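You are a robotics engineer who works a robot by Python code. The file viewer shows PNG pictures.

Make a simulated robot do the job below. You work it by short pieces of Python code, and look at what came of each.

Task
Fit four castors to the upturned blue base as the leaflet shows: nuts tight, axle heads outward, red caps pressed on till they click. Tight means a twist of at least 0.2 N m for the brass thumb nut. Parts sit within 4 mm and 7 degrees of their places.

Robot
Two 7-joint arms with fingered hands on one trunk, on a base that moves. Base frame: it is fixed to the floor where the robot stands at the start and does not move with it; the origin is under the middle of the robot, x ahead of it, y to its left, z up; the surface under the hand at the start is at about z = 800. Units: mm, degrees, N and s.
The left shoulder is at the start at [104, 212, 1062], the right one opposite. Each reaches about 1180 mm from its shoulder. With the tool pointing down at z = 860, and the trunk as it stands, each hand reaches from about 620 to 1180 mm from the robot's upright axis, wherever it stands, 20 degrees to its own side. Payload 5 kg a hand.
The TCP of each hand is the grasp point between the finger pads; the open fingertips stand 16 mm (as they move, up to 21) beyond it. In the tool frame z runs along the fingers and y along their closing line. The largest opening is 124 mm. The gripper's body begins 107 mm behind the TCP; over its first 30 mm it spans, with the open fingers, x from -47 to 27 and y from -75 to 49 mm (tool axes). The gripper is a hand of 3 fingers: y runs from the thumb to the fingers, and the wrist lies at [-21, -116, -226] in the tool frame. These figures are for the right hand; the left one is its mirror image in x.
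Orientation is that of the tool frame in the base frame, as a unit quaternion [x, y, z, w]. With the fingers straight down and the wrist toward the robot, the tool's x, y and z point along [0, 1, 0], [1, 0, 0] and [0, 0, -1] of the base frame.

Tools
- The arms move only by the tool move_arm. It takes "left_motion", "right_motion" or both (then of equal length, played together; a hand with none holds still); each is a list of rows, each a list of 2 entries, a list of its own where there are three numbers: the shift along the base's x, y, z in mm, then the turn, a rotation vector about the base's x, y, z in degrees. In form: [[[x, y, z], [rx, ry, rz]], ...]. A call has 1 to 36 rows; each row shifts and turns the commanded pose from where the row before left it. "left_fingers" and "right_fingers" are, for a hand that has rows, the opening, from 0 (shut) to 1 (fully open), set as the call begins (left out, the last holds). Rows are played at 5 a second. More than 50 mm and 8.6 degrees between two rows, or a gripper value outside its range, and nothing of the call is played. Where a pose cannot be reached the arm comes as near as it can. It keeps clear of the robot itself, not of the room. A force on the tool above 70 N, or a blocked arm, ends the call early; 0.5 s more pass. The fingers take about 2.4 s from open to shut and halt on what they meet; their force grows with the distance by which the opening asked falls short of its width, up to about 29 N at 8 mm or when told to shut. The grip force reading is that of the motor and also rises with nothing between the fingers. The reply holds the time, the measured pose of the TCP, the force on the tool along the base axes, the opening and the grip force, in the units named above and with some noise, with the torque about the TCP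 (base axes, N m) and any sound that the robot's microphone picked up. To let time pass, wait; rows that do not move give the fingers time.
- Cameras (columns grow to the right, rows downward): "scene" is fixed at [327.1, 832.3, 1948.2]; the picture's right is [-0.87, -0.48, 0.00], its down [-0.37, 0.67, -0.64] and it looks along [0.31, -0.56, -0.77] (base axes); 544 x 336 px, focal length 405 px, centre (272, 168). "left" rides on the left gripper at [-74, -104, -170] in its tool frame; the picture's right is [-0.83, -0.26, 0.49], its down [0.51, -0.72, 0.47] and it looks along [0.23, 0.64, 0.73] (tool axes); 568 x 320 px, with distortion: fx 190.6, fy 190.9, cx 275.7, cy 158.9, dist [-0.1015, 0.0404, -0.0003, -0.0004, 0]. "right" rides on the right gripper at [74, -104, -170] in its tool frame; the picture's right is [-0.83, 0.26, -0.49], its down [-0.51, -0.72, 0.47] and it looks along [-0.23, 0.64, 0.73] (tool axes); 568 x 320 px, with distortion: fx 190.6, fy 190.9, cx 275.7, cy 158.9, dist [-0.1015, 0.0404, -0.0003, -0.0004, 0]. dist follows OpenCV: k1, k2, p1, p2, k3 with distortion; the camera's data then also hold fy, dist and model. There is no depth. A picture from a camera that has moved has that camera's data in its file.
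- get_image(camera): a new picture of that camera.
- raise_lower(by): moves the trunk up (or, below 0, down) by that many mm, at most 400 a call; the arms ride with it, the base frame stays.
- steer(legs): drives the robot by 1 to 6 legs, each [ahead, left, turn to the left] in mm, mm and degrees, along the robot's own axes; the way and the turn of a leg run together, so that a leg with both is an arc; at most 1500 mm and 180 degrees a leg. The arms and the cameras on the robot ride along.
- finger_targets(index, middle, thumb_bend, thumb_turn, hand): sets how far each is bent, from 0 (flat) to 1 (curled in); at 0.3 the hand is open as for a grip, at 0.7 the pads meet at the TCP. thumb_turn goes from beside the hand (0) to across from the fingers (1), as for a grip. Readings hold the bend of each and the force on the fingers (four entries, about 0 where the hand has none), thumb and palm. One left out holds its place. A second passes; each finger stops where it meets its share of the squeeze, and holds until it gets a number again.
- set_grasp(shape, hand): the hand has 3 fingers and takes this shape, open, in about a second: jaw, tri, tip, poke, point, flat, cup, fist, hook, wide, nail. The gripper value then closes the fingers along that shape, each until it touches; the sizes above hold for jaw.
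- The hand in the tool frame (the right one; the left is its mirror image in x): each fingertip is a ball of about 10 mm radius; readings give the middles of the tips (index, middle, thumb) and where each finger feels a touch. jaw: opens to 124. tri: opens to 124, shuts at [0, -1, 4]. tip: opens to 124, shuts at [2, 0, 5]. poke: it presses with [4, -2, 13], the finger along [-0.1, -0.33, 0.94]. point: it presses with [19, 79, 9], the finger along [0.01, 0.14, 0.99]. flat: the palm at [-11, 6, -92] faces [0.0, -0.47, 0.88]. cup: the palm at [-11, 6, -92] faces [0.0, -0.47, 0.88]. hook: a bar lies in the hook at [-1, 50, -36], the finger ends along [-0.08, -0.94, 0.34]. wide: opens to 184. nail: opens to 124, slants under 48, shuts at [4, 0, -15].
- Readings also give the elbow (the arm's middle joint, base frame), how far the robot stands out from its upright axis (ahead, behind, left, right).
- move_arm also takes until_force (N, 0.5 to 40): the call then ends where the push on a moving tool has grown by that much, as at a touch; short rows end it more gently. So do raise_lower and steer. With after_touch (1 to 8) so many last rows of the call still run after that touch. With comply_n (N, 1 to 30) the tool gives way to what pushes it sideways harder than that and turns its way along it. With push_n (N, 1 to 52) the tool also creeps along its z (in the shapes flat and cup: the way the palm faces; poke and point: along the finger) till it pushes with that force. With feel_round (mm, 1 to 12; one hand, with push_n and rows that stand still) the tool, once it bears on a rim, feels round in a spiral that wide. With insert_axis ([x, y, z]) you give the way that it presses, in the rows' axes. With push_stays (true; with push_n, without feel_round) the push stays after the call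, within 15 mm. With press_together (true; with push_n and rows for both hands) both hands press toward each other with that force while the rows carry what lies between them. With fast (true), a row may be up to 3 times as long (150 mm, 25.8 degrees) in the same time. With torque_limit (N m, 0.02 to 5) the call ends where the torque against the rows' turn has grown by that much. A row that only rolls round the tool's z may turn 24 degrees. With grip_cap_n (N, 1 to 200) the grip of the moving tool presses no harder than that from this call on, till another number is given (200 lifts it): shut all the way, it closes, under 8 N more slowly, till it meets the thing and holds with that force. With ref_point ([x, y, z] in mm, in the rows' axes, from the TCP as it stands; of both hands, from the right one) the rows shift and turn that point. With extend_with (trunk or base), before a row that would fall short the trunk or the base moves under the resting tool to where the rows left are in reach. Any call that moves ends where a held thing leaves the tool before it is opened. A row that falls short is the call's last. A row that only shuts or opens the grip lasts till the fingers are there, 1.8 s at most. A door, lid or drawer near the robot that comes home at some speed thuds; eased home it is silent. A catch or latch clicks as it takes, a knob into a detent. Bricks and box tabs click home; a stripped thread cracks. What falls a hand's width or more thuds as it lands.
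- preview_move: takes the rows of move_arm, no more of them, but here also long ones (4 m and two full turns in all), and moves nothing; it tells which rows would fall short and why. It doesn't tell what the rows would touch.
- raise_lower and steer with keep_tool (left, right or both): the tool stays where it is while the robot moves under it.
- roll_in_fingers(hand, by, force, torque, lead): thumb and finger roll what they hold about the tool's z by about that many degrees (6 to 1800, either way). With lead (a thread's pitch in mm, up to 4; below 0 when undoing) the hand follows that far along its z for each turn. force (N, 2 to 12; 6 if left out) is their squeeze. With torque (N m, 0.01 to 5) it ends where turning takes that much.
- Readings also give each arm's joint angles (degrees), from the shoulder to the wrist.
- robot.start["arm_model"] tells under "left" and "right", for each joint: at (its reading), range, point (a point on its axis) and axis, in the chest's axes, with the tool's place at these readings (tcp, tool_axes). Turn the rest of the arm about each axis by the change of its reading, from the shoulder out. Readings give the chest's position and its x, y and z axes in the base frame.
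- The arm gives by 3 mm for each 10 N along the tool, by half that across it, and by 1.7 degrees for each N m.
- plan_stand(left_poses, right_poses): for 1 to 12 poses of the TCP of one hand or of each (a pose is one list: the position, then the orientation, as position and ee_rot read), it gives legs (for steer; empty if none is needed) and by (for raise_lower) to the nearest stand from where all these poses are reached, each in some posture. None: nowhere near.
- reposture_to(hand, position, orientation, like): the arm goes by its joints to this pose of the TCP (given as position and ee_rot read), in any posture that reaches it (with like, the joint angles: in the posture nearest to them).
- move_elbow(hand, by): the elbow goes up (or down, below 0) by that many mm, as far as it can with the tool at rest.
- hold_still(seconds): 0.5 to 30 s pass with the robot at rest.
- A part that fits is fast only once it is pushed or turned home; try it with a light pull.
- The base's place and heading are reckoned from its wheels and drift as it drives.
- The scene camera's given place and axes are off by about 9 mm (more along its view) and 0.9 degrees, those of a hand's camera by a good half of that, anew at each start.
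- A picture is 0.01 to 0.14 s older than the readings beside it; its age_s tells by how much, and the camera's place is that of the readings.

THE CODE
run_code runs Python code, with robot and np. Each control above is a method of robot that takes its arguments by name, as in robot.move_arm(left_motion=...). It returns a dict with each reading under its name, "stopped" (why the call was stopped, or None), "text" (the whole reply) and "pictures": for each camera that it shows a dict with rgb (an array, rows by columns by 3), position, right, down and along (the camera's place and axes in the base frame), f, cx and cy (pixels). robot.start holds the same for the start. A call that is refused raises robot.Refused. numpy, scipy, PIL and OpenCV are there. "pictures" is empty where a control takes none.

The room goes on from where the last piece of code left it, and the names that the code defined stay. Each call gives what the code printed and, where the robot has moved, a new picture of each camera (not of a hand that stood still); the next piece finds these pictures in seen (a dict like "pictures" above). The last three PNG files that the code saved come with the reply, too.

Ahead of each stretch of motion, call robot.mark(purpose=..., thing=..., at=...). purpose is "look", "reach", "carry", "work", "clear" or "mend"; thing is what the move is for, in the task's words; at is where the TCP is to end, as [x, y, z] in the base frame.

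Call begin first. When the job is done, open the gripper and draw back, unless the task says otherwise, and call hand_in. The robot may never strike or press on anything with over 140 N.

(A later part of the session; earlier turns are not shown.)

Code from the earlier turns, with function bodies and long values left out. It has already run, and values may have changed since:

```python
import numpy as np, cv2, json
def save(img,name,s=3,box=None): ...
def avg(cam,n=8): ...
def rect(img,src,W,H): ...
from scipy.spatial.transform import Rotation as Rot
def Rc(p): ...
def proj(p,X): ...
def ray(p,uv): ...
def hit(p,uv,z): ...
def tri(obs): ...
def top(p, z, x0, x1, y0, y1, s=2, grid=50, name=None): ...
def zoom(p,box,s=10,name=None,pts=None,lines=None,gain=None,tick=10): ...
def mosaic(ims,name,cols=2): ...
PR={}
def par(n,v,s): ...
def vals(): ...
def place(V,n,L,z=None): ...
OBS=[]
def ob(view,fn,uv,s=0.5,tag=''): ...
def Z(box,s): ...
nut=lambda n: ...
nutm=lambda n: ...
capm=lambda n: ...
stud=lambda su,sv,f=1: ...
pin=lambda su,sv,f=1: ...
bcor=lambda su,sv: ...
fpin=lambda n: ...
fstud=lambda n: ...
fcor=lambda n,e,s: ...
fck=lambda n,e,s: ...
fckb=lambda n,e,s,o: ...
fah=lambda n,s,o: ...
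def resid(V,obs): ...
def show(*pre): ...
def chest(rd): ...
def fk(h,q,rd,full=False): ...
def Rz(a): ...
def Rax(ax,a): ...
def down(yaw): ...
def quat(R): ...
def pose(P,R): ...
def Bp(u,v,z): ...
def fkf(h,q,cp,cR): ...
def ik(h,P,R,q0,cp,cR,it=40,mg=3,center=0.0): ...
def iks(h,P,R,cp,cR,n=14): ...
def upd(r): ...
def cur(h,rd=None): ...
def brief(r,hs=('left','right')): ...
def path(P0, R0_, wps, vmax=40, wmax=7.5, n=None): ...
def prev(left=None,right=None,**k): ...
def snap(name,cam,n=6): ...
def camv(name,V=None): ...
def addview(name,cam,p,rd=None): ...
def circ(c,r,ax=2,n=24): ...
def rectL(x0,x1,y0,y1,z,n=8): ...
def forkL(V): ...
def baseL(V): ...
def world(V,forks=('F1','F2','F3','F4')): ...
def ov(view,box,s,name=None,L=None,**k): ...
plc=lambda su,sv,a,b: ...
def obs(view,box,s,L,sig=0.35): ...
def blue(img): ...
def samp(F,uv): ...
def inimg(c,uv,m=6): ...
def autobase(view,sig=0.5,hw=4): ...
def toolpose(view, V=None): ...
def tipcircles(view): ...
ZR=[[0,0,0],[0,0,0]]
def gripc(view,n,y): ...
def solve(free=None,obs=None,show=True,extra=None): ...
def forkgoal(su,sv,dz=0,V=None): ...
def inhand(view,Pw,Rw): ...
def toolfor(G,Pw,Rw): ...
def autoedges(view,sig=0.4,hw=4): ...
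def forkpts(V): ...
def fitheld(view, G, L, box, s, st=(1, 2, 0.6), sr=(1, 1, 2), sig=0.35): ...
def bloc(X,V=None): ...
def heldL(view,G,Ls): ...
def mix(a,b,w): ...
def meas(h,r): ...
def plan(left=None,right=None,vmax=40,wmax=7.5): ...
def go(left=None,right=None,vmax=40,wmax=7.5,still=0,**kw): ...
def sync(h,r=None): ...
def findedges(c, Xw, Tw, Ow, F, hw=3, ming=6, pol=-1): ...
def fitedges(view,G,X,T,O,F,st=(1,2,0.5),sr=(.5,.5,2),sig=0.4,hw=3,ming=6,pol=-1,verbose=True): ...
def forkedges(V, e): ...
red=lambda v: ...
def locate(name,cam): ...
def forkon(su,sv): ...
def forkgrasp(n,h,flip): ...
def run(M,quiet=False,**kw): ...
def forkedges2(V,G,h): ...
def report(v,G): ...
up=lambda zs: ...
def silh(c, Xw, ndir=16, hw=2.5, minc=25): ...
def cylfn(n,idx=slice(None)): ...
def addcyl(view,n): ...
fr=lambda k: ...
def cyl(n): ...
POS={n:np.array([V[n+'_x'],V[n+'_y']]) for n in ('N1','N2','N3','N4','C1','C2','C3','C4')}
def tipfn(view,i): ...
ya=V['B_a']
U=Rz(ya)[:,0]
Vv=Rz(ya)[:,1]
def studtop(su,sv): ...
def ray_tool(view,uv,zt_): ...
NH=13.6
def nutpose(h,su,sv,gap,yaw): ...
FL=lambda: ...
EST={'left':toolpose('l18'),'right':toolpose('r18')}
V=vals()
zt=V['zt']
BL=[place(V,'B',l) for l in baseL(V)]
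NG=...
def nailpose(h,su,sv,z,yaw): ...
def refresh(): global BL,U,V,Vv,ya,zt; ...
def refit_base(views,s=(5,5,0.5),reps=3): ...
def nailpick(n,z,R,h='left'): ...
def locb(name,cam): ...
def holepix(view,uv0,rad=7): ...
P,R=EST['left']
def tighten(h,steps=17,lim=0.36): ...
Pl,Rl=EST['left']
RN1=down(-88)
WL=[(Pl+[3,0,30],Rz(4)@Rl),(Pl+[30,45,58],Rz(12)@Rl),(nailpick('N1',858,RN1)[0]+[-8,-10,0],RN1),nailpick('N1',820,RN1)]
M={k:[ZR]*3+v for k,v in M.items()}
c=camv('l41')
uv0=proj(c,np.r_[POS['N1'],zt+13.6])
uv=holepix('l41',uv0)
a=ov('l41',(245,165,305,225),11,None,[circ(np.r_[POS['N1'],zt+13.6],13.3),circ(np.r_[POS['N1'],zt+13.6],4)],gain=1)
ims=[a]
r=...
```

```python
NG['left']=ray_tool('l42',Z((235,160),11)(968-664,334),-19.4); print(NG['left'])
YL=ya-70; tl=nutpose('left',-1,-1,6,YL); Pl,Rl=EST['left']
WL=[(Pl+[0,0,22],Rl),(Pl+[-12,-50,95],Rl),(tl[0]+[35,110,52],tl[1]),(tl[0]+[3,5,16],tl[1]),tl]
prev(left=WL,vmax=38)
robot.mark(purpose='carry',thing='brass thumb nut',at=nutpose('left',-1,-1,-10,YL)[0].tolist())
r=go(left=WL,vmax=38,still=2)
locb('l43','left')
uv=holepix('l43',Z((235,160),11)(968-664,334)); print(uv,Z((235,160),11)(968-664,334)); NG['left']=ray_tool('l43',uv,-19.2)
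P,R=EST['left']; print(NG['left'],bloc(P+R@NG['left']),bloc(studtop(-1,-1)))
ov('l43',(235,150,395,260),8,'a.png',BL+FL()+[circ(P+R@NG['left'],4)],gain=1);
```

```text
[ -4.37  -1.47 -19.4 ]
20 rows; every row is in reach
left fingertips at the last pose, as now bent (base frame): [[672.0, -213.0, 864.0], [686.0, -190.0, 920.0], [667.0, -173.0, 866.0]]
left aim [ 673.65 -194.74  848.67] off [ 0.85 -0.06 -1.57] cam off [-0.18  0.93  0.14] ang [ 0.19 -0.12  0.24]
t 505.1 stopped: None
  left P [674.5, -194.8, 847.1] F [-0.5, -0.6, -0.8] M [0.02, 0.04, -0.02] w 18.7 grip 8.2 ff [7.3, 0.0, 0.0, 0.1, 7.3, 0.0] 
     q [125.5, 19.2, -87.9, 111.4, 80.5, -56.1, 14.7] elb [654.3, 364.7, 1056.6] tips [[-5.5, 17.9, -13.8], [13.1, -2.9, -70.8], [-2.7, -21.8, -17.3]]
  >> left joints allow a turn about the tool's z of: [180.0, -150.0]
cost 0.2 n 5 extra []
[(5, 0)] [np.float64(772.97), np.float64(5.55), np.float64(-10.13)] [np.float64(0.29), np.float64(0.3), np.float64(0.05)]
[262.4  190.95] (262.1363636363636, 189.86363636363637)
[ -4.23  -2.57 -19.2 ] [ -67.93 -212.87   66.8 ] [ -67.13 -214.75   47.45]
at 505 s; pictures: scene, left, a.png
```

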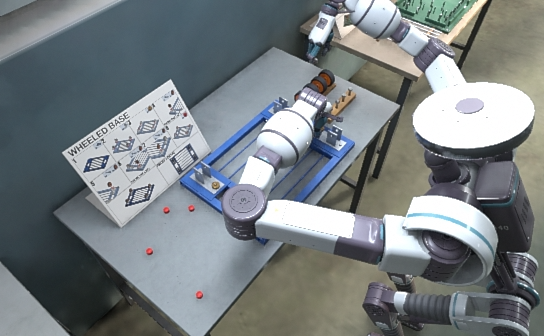

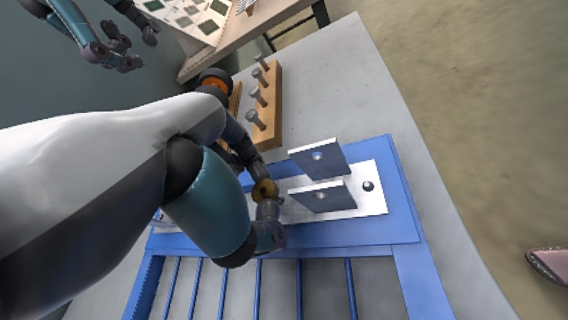

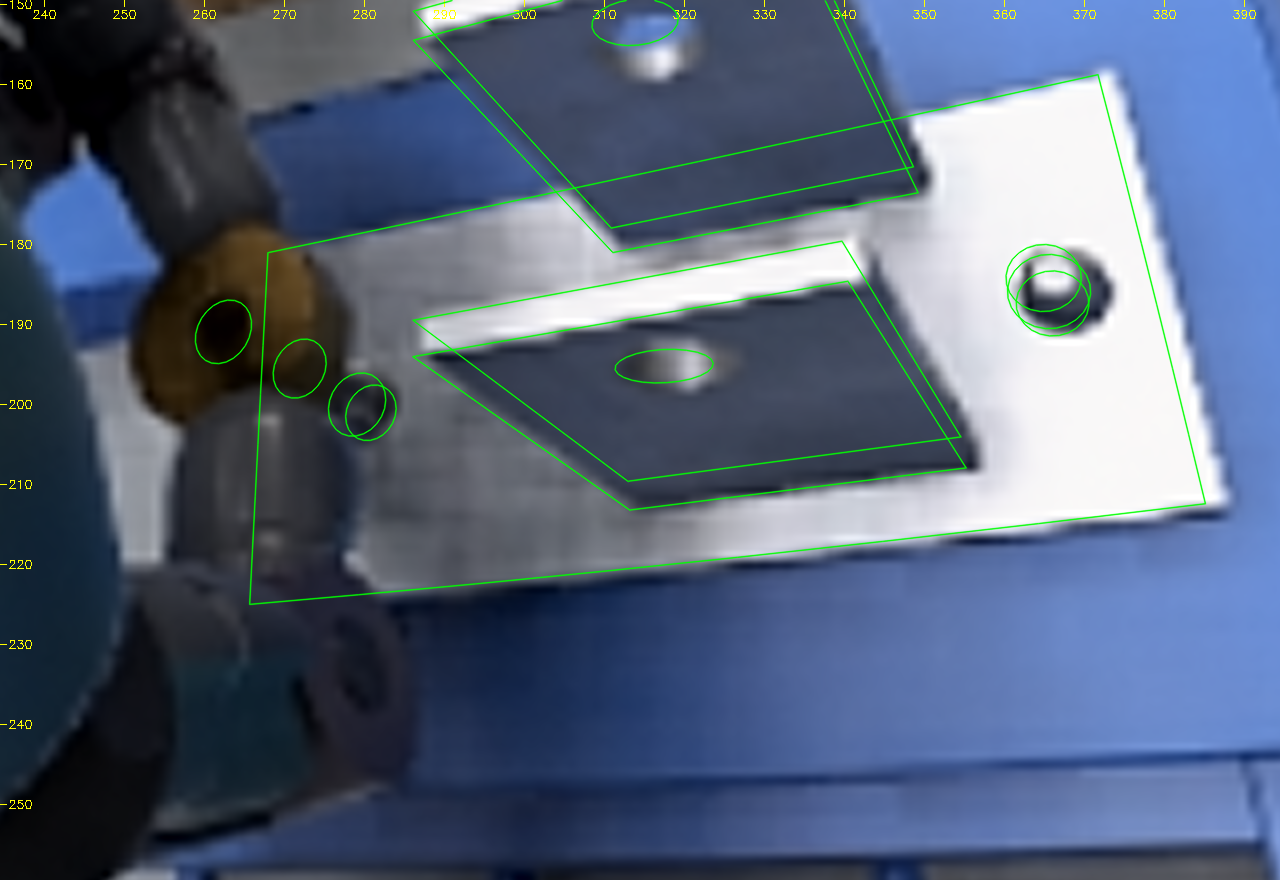

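```python
obs('l43',(235,150),8,[(pin(-1,-1,1),(1055,279),'pin'),(plc(-1,-1,1,0),(1243,757),'pl')],0.4)
def refit_base(views,s=(5,5,0.5),reps=3,hw=4):
    for k,sg in zip(('B_x','B_y','B_a'),s): PR[k][1:]=[PR[k][0],sg]
    for i in range(reps):
        n=[(int(autobase(v,hw=hw)),autoedges(v)) for v in views]
        solve(free=lambda k:k in('B_x','B_y','B_a') or k.startswith(tuple('v'+v+'_' for v in views)),obs=[o for o in OBS if o[0] in views],show=i==reps-1)
    refresh(); print(n,[round(float(V[k]),2) for k in('B_x','B_y','B_a')])
refit_base(['l43'],(0.5,0.5,0.08),hw=6); EST['left']=toolpose('l43')
NG['left']=ray_tool('l43',Z((235,150),8)(223,328),-19.2); P,R=EST['left']; print(NG['left'],bloc(P+R@NG['left']))
r=go(left=[nutpose('left',-1,-1,3,YL),nutpose('left',-1,-1,-15,YL)],vmax=1.4,until_force=4)
def locb(name,cam,hw=5,s=(0.3,0.3,0.05)):
    snap(name,cam); refit_base([name],s,2,hw); EST[cam]=toolpose(name)
locb('l44','left',6); P,R=EST['left']; eng=studtop(-1,-1)[2]+NH-(P+R@NG['left'])[2]; print('nut top',bloc(P+R@NG['left']),'engaged',eng)
mosaic([ov('l44',(240,165,295,220),11,None,[],gain=1),ov('l44',(240,165,295,220),11,None,BL,gain=1)],'a.png')
```

```text
cost 148.9 n 12 extra []
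big l43 pin [-1.06  0.72]
big l43 pl [28.46 -1.27]
[(8, 0)] [773.08, 5.84, -10.18]
[ -4.34  -2.11 -19.2 ] [ -67.69 -214.08   66.93]
left aim [ 673.7  -195.01  827.87] off [ 1.8  -0.19 16.13] cam off [ 3.25  0.45 15.4 ] ang [ 0.09 -0.13  0.19]
t 507.4 stopped: stopped in row 9 (left hand): the force on the tool changed by as much as was asked; the commanded pose now lies on the row's line, as far along as the tool got
  left P [675.5, -195.2, 844.0] F [0.6, -0.2, 1.5] M [-0.01, 0.06, 0.01] w 18.6 grip 8.4 ff [8.5, 0.0, 0.1, 0.1, 8.5, 0.1] 
     q [125.0, 19.0, -88.0, 111.1, 80.0, -56.0, 14.4] elb [657.3, 362.3, 1055.7] tips [[-5.5, 17.9, -13.8], [13.1, -2.9, -70.8], [-2.7, -21.8, -17.3]]
  >> left joints allow a turn about the tool's z of: [180.0, -150.0]
  >> stopped in row 9 (left hand): the force on the tool changed by as much as was asked; the commanded pose now lies on the row's line, as far along as the tool got
cost 1.0 n 7 extra []
[(7, 0)] [773.18, 5.82, -10.17]
nut top [ -64.56 -213.78   61.13] engaged -0.07922727295306231
at 507 s; pictures: scene, left, a.png
```

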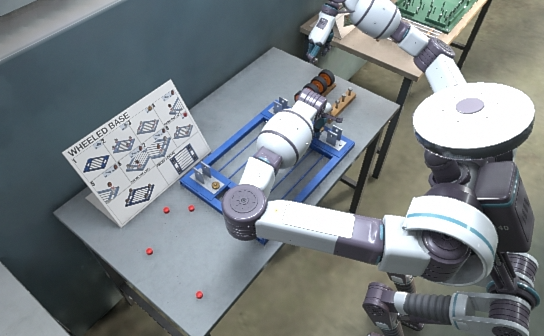

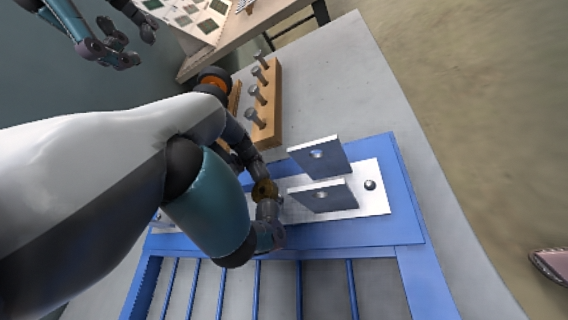

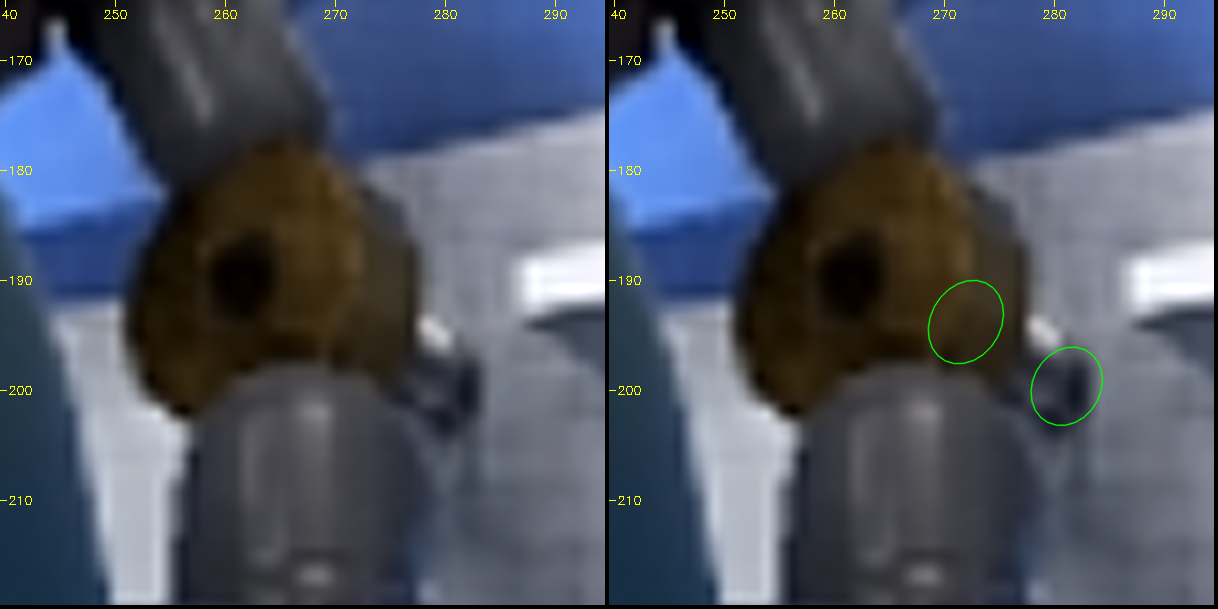

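```python
OBS[:]=[o for o in OBS if not(o[0]=='l43' and o[5]=='pl')]
PL=lambda:[place(V,'B',rectL(a*V['PLU0'],a*V['PLU1'],b*V['PLV0'],b*V['PLV1'],V['BH']+V['PT'],12)) for a in(1,-1) for b in(1,-1)]
BARS=lambda:[place(V,'B',np.linspace([(k-2.5)*50,-157,V['BZ']],[(k-2.5)*50,157,V['BZ']],20)) for k in range(6)]
ov('l44',(130,110,450,320),5,'a.png',BL+PL()+BARS()); ov('l44',(130,110,450,320),5,'b.png',[]);
```

```text
at 507 s; pictures: a.png, b.png
```

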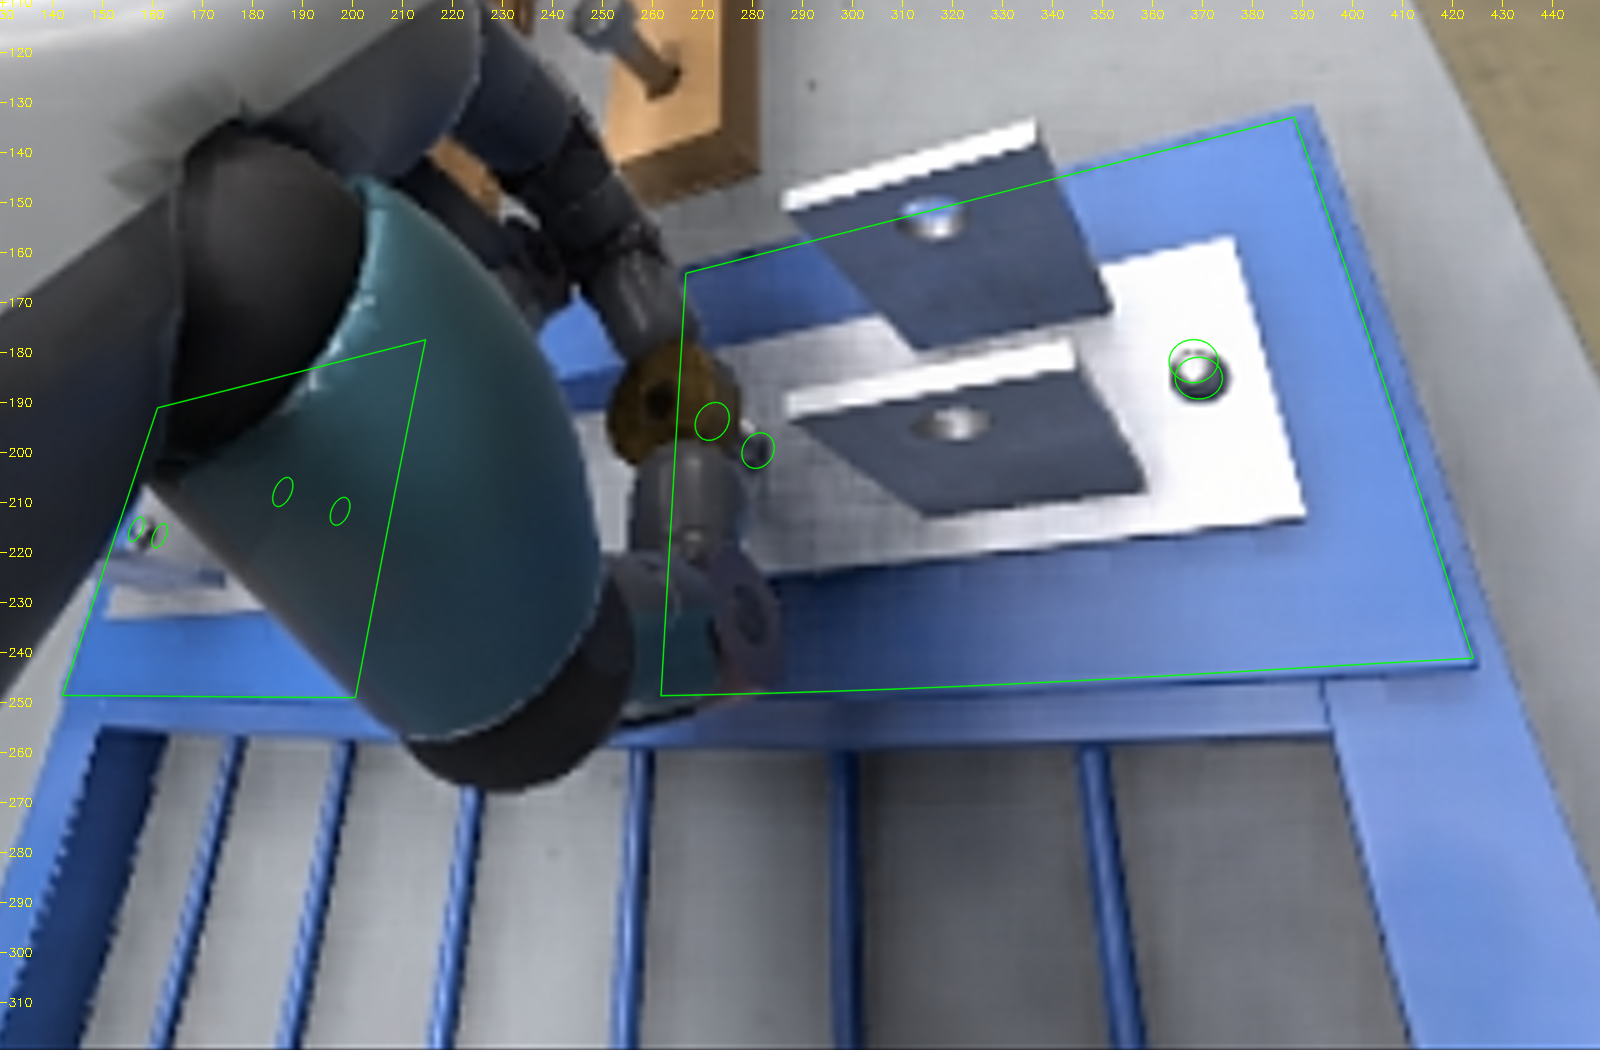

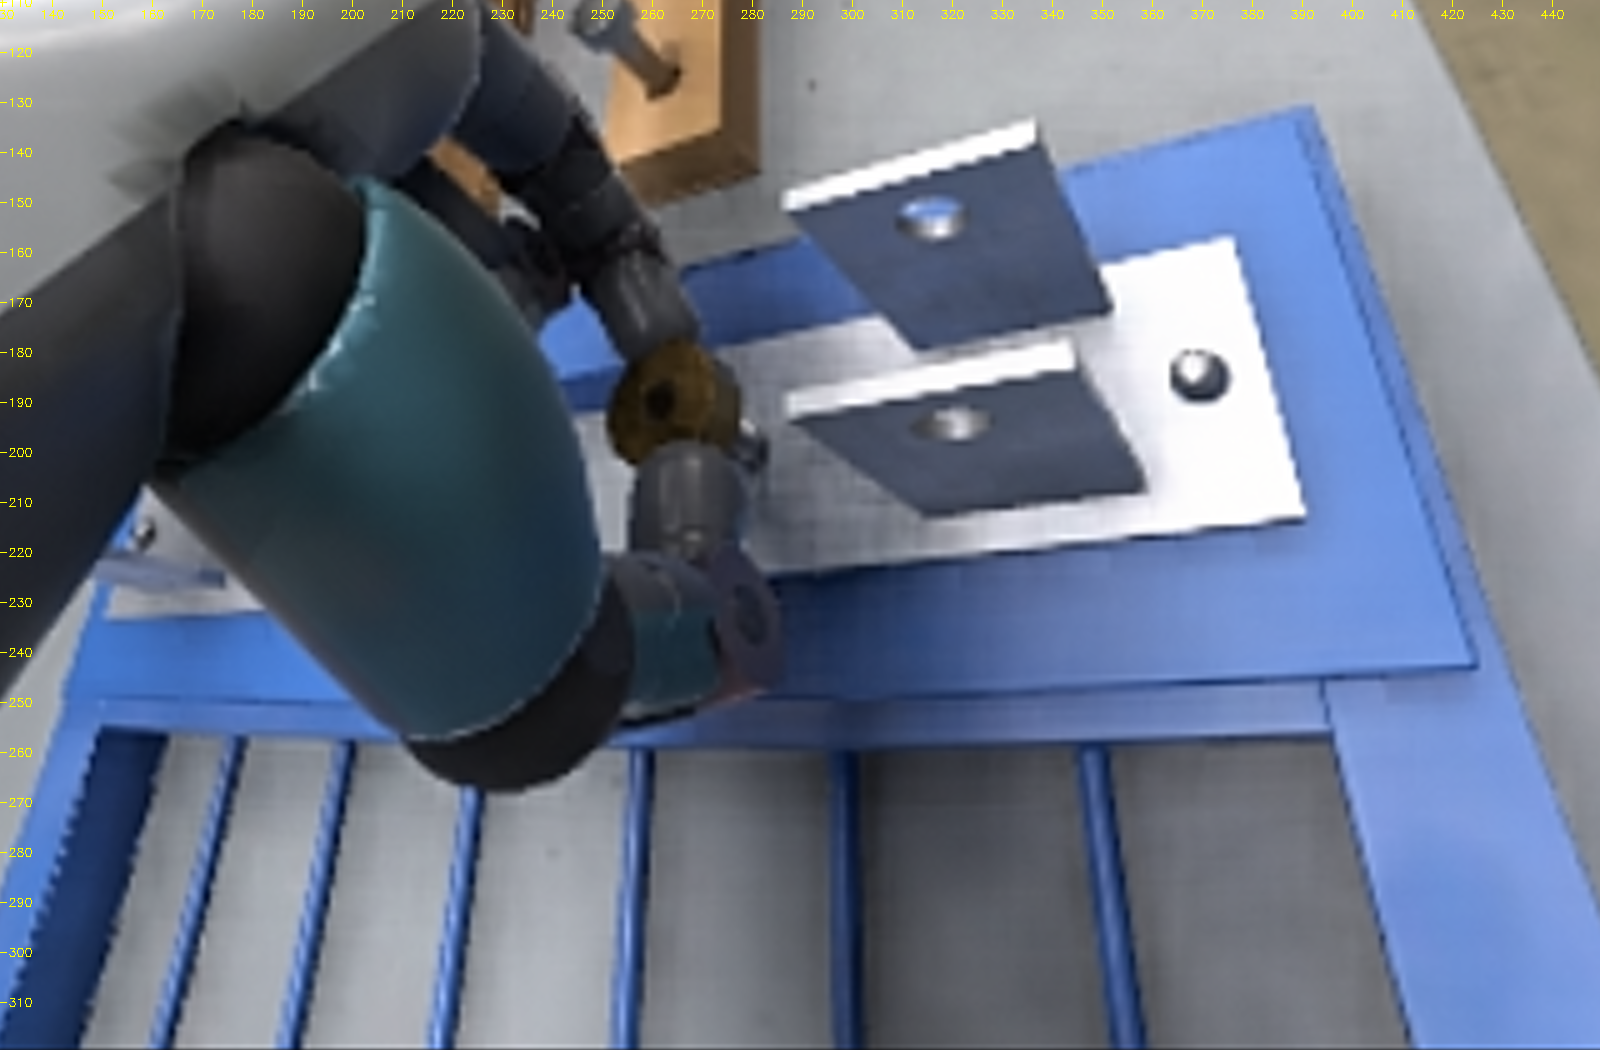

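```python
inc=lambda su,sv:(lambda V:place(V,'B',[su*V['IU'],sv*V['IV'],V['BH']]))
obs('l44',(130,110),5,[(pin(-1,-1,1),(1194,366),'pin'),(plc(-1,-1,1,0),(1475,661),'pl'),(bcor(-1,-1),(1312,104),'bc'),(plc(-1,-1,1,1),(1296,117),'pl'),(inc(-1,-1),(1333,735),'in'),(inc(1,-1),(101,728),'in')],0.5)
refit_base(['l44'],(0.5,0.5,0.08),2,hw=6); EST['left']=toolpose('l44')
NG['left']=ray_tool('l44',Z((240,165),11)(243,276),-19.4); P,R=EST['left']; print(NG['left'],bloc(P+R@NG['left']))
r=go(left=[nutpose('left',-1,-1,2,YL),nutpose('left',-1,-1,-15,YL)],vmax=1.3,until_force=4)
locb('l45','left',6); P,R=EST['left']; eng=studtop(-1,-1)[2]+NH-(P+R@NG['left'])[2]; print('nut top',bloc(P+R@NG['left']),'engaged',eng)
mosaic([ov('l45',(240,165,295,220),11,None,[],gain=1),ov('l45',(240,165,295,220),11,None,BL,gain=1)],'a.png')
```

```text
cost 7.5 n 19 extra []
[(7, 0)] [773.43, 6.14, -10.18]
[ -3.89  -0.88 -19.4 ] [ -63.73 -215.62   61.42]
left aim [ 673.39 -193.57  827.67] off [-2.39  0.77 16.03] cam off [-2.11 -0.9  15.87] ang [ 0.17 -0.13 -0.28]
t 510.1 stopped: stopped in row 11 (left hand): the force on the tool changed by as much as was asked; the commanded pose now lies on the row's line, as far along as the tool got
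  left P [671.0, -192.8, 843.7] F [-0.4, -0.6, 1.4] M [0.01, 0.02, 0.0] w 18.8 grip 8.1 ff [8.1, 0.0, 0.0, 0.1, 7.2, 0.1] 
     q [124.9, 19.2, -87.8, 111.7, 80.1, -56.1, 14.3] elb [654.2, 364.9, 1052.7] tips [[-5.5, 17.9, -13.8], [13.1, -2.9, -70.8], [-3.6, -23.0, -16.6]]
  >> left joints allow a turn about the tool's z of: [180.0, -150.0]
  >> stopped in row 11 (left hand): the force on the tool changed by as much as was asked; the commanded pose now lies on the row's line, as far along as the tool got
cost 0.3 n 7 extra []
[(7, 0)] [773.4, 6.15, -10.18]
nut top [ -68.9  -216.05   62.12] engaged -1.069660235551055
at 510 s; pictures: scene, left, a.png
```

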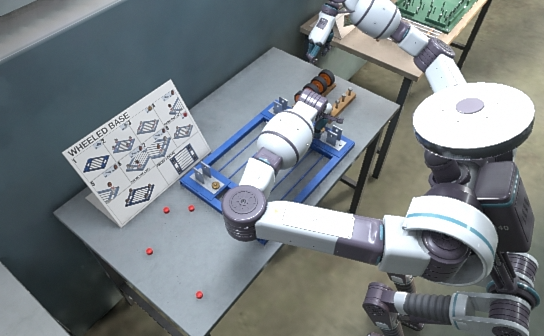

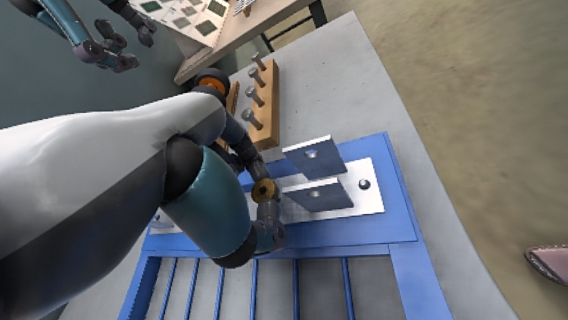

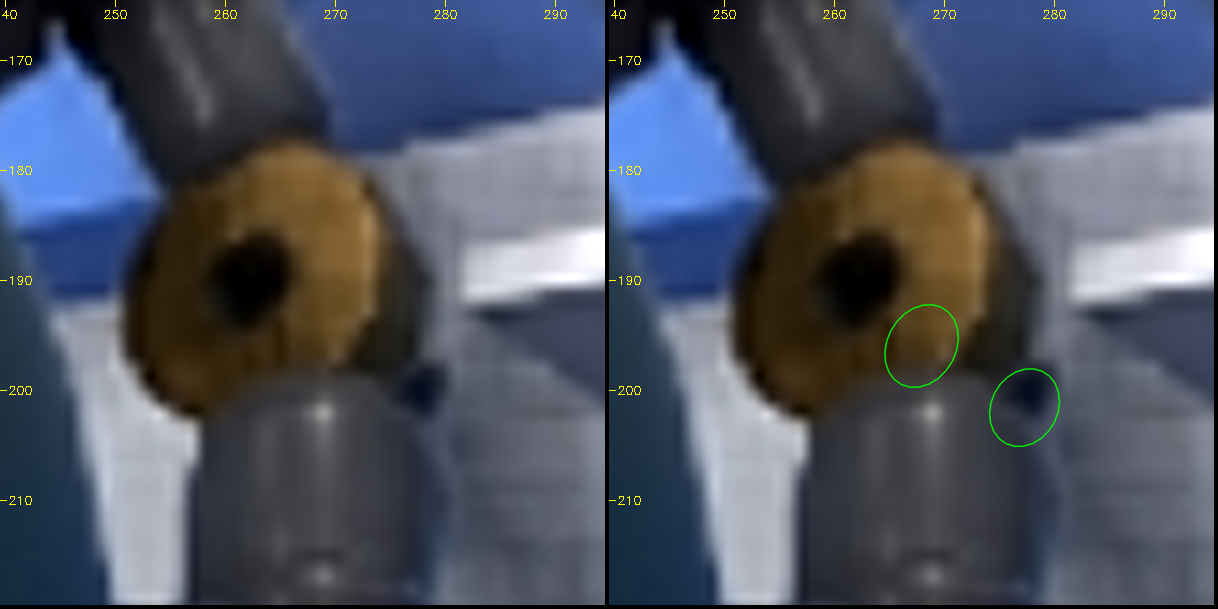

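```python
d=(1.6*U+1.1*Vv)/4
r=run({'left_motion':[[d.tolist(),[0,0,0]]]*4+[ZR]*16},push_n=3)
locb('l46','left',6); P,R=EST['left']; eng=studtop(-1,-1)[2]+NH-(P+R@NG['left'])[2]; print('nut top',bloc(P+R@NG['left']),'engaged',eng)
mosaic([ov('l46',(240,165,295,220),11,None,[],gain=1),ov('l46',(240,165,295,220),11,None,BL,gain=1)],'a.png')
```

```text
left aim [ 673.19 -193.69  843.74] off [-0.49 -0.01 -0.24] cam off [-0.22  1.03 -0.41] ang [ 0.01 -0.12 -0.01]
t 514.3 stopped: None
  left P [672.7, -193.7, 843.5] F [-0.8, -0.3, 2.3] M [-0.02, 0.0, 0.01] w 18.3 grip 7.9 ff [8.3, 0.0, 0.0, 0.0, 7.5, 0.0] 
     q [124.9, 19.3, -87.8, 111.5, 80.2, -56.1, 14.0] elb [654.2, 364.9, 1052.7] tips [[-5.1, 17.6, -15.4], [13.1, -2.9, -70.8], [-3.6, -23.0, -16.6]]
  >> left joints allow a turn about the tool's z of: [180.0, -150.0]
cost 0.7 n 8 extra []
[(8, 0)] [773.31, 6.16, -10.19]
nut top [ -67.35 -214.     61.53] engaged -0.4783314081603294
at 514 s; pictures: scene, a.png
```

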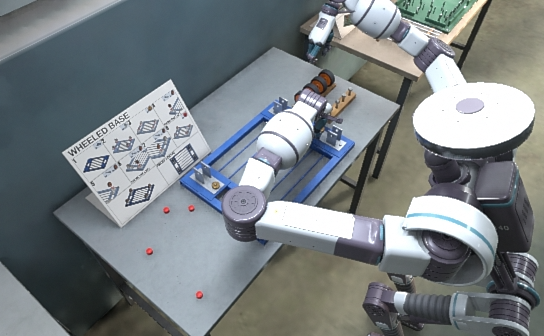

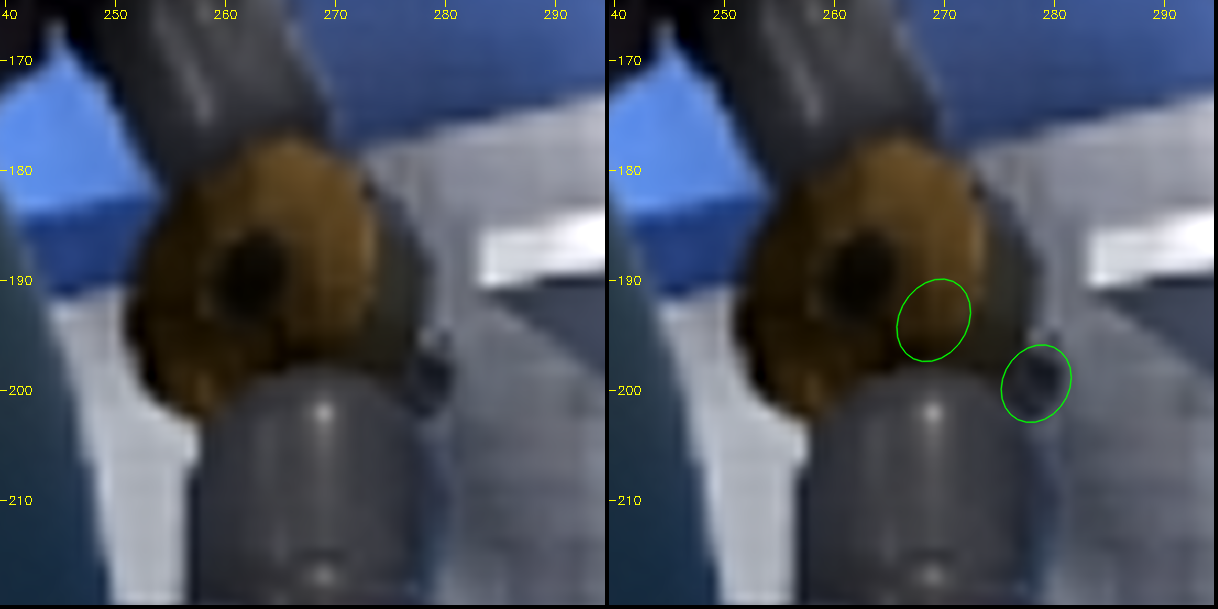

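```python
r=run({'left_motion':[ZR]*3},left_fingers=0.0,grip_cap_n=14,quiet=True)
r=run({'left_motion':[ZR]*10},push_n=5,feel_round=3)
locb('l47','left',6); P,R=EST['left']; eng=studtop(-1,-1)[2]+NH-(P+R@NG['left'])[2]; print('nut top',bloc(P+R@NG['left']),'engaged',eng)
mosaic([ov('l47',(240,165,295,220),11,None,[],gain=1),ov('l47',(240,165,295,220),11,None,BL,gain=1)],'a.png')
```

```text
left aim [ 673.24 -192.64  843.13] off [  0.76  -0.96 -11.53] cam off [ -0.62  -2.62 -10.74] ang [-0.41  0.62 -0.  ]
t 520.5 stopped: stopped in row 10 (left hand): it sank and bears again, or is held from two sides; the commanded pose is now the measured one
  left P [674.0, -193.6, 831.6] F [0.3, 0.1, 1.4] M [-0.02, -0.01, -0.01] w 18.2 grip 13.8 ff [14.1, 0.0, 0.1, 0.0, 13.9, 0.0] 
     q [123.4, 19.2, -87.8, 111.1, 79.4, -55.8, 13.6] elb [655.6, 367.4, 1040.6] tips [[-5.5, 17.0, -15.4], [13.1, -2.9, -70.8], [-6.0, -21.7, -17.1]]
  >> left joints allow a turn about the tool's z of: [180.0, -150.0]
  >> the left tool went since the first touch: [0.7, -2.2, -11.2]
  >> stopped in row 10 (left hand): it sank and bears again, or is held from two sides; the commanded pose is now the measured one
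cost 2.6 n 7 extra []
[(7, 0)] [773.09, 6.2, -10.2]
nut top [ -66.24 -216.46   51.02] engaged 10.031062596904007
at 521 s; pictures: scene, left, a.png
```

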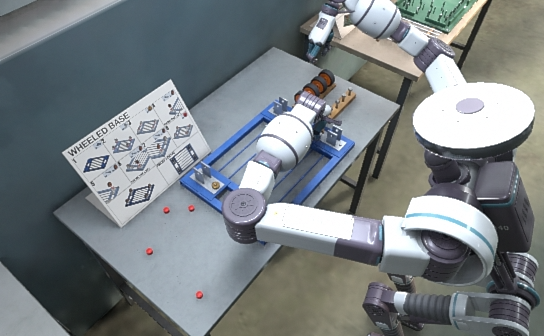

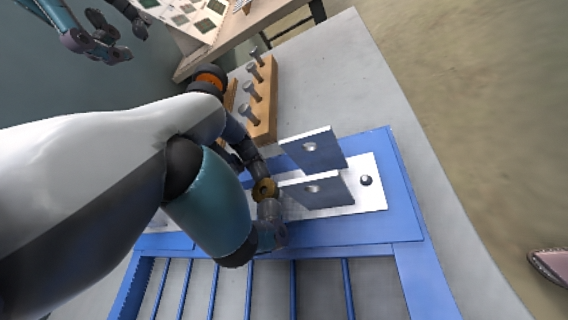

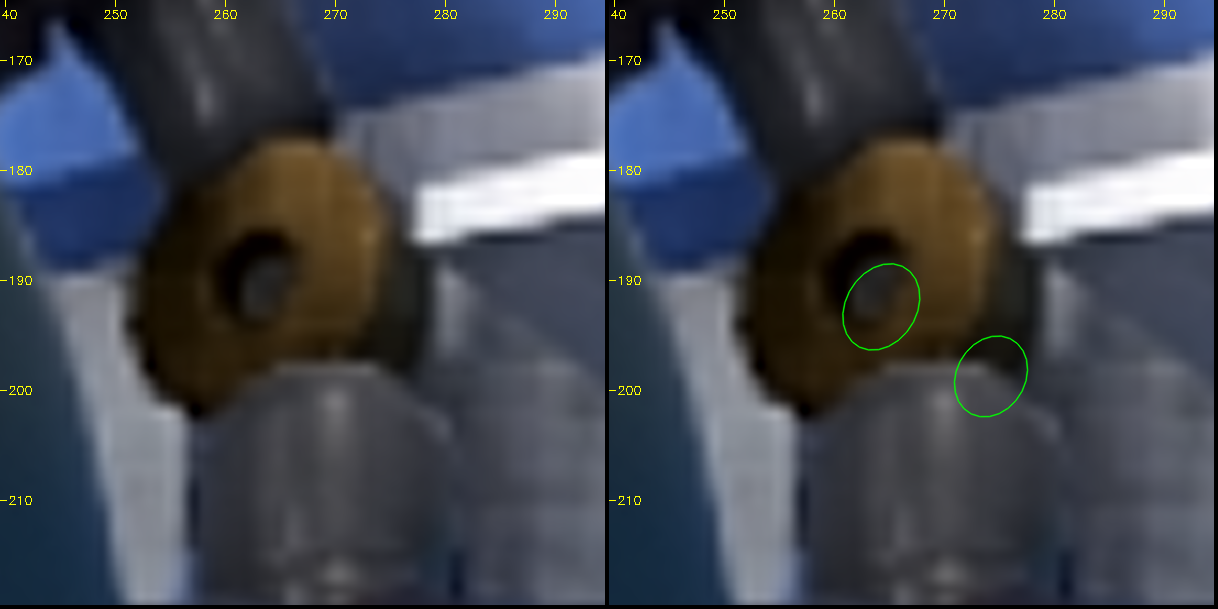

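```python
robot.mark(purpose='work',thing='brass thumb nut',at=(P-[0,0,4]).tolist())
r=upd(robot.roll_in_fingers(hand='left',by=1800,force=7,lead=1.25)); brief(r,['left'])
if not r['stopped']:
    r=upd(robot.roll_in_fingers(hand='left',by=600,force=8)); brief(r,['left'])
locb('l48','left',6); P,R=EST['left']; print(P,R.T@(studtop(-1,-1)-P),np.degrees(Rot.from_matrix(R@down(ya-90).T).as_rotvec()))
mosaic([ov('l48',(240,165,295,220),11,None,[],gain=1),ov('l48',(240,165,295,220),11,None,BL,gain=1)],'a.png')
```

```text
t 579.8 stopped: None
  left P [673.6, -196.1, 827.0] F [0.0, -0.3, 0.0] M [-0.02, 0.0, -0.03] w 25.7 grip 0.1 ff [0.0, 0.0, 0.1, 0.0, 0.6, 0.0] 
     q [123.1, 19.1, -88.0, 111.0, 79.0, -55.6, 13.6] elb [651.0, 363.2, 1044.2] tips [[-12.7, 21.0, -14.2], [13.6, -3.4, -61.4], [3.3, -23.7, -15.5]]
  >> fingers rolled: 996.0
  >> strokes: 30
t 592.9 stopped: it turns too hard, or the strokes slip, at about 0.22 N m
  left P [673.5, -196.4, 827.0] F [-0.3, -0.5, 0.1] M [0.01, -0.02, 0.03] w 26.0 grip 0.1 ff [0.0, 0.0, 0.0, 0.1, 0.2, 0.1] 
     q [123.1, 19.1, -88.0, 111.0, 79.0, -55.6, 13.6] elb [651.0, 363.2, 1044.2] tips [[-12.3, 22.3, -13.7], [12.7, -3.9, -61.5], [4.1, -23.6, -17.1]]
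  >> fingers rolled: 155.0
  >> strokes: 5
  >> stopped: it turns too hard, or the strokes slip, at about 0.22 N m
cost 3.4 n 8 extra []
[(8, 0)] [773.16, 6.24, -10.2]
[ 674.3  -194.93  828.63] [ -4.97  -2.49 -19.81] [-0.13  0.33 19.86]
at 593 s; pictures: scene, left, a.png
```

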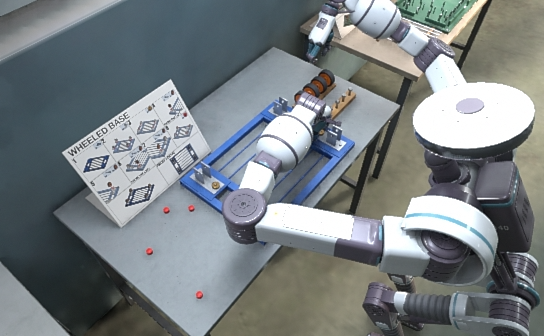

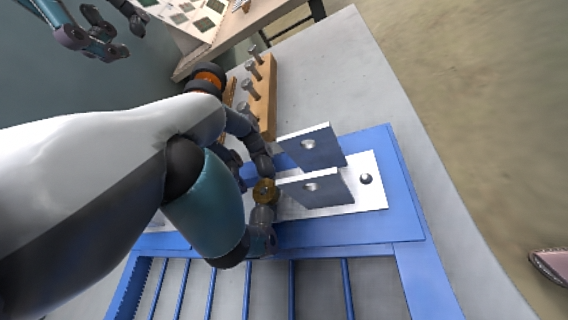

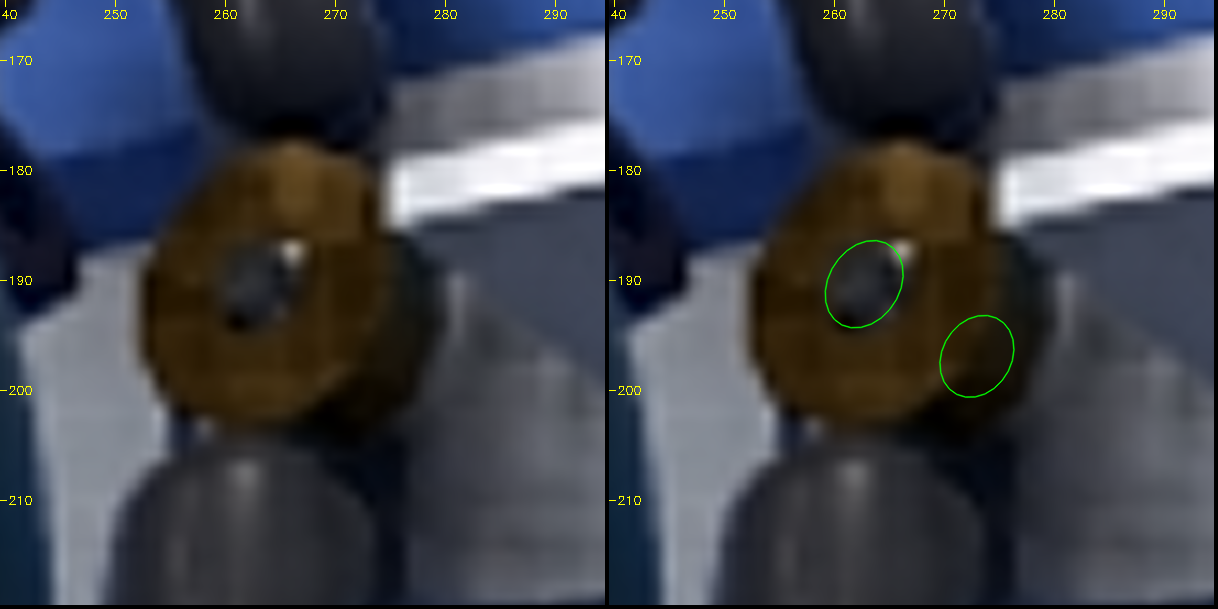

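```python
r=tighten('left')
snap('l49','left'); snap('r26','right'); addview('s26','scene',avg('scene',8))
ov('l44',(185,40,295,150),11,'a.png',[]); ov('r22',(0,190,140,320),9,'b.png',[]); ov('r23',(330,230,470,320),10,'c.png',[]);
```

```text
left aim [ 674.38 -194.9   828.93] off [-0.68 -1.4  -1.93] cam off [0.45 0.21 0.63] ang [-0.05 -0.03 -0.01]
t 596.1 stopped: None
  left P [673.7, -196.3, 827.0] F [0.9, 0.2, 0.7] M [-0.03, -0.01, -0.04] w 17.6 grip 23.9 ff [20.1, 0.0, 0.0, 0.0, 20.7, 0.1] 
     q [123.1, 19.1, -88.0, 111.0, 79.0, -55.6, 13.6] elb [651.0, 363.2, 1044.2] tips [[-5.9, 16.8, -15.6], [12.8, -3.4, -71.4], [-3.2, -21.8, -17.3]]
  >> left joints allow a turn about the tool's z of: [180.0, -150.0]
[[-5.3, 9.5, -14.5], None, [-3.9, -15.2, -17.1]]
left aim [ 674.49 -194.84  829.09] off [-2.49 -2.96 -0.59] cam off [-0.59 -2.95 -0.66] ang [-0.21  0.04 11.42]
t 602.2 stopped: stopped in row 14 (left hand): the torque grew by the amount asked; the commanded pose is now the measured one
  left P [672.0, -197.8, 828.5] F [-0.3, -0.1, -0.6] M [-0.04, -0.01, 0.33] w 16.5 grip 24.3 ff [23.7, 0.0, 0.0, 0.0, 24.2, 0.1] 
     q [119.5, 15.7, -83.6, 100.9, 102.1, -62.7, -30.7] elb [658.5, 335.5, 1015.1] tips [[-5.9, 17.2, -14.1], [12.8, -3.4, -71.4], [-4.8, -23.6, -16.7]]
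  >> left joints allow a turn about the tool's z of: [150.0, -180.0]
  >> stopped in row 14 (left hand): the torque grew by the amount asked; the commanded pose is now the measured one
[[-6.7, 11.3, -13.7], None, [-3.6, -14.7, -15.8]]
turned [ -0.23  -0.08 -31.16]
at 602 s; pictures: scene, left, a.png, b.png, c.png
```

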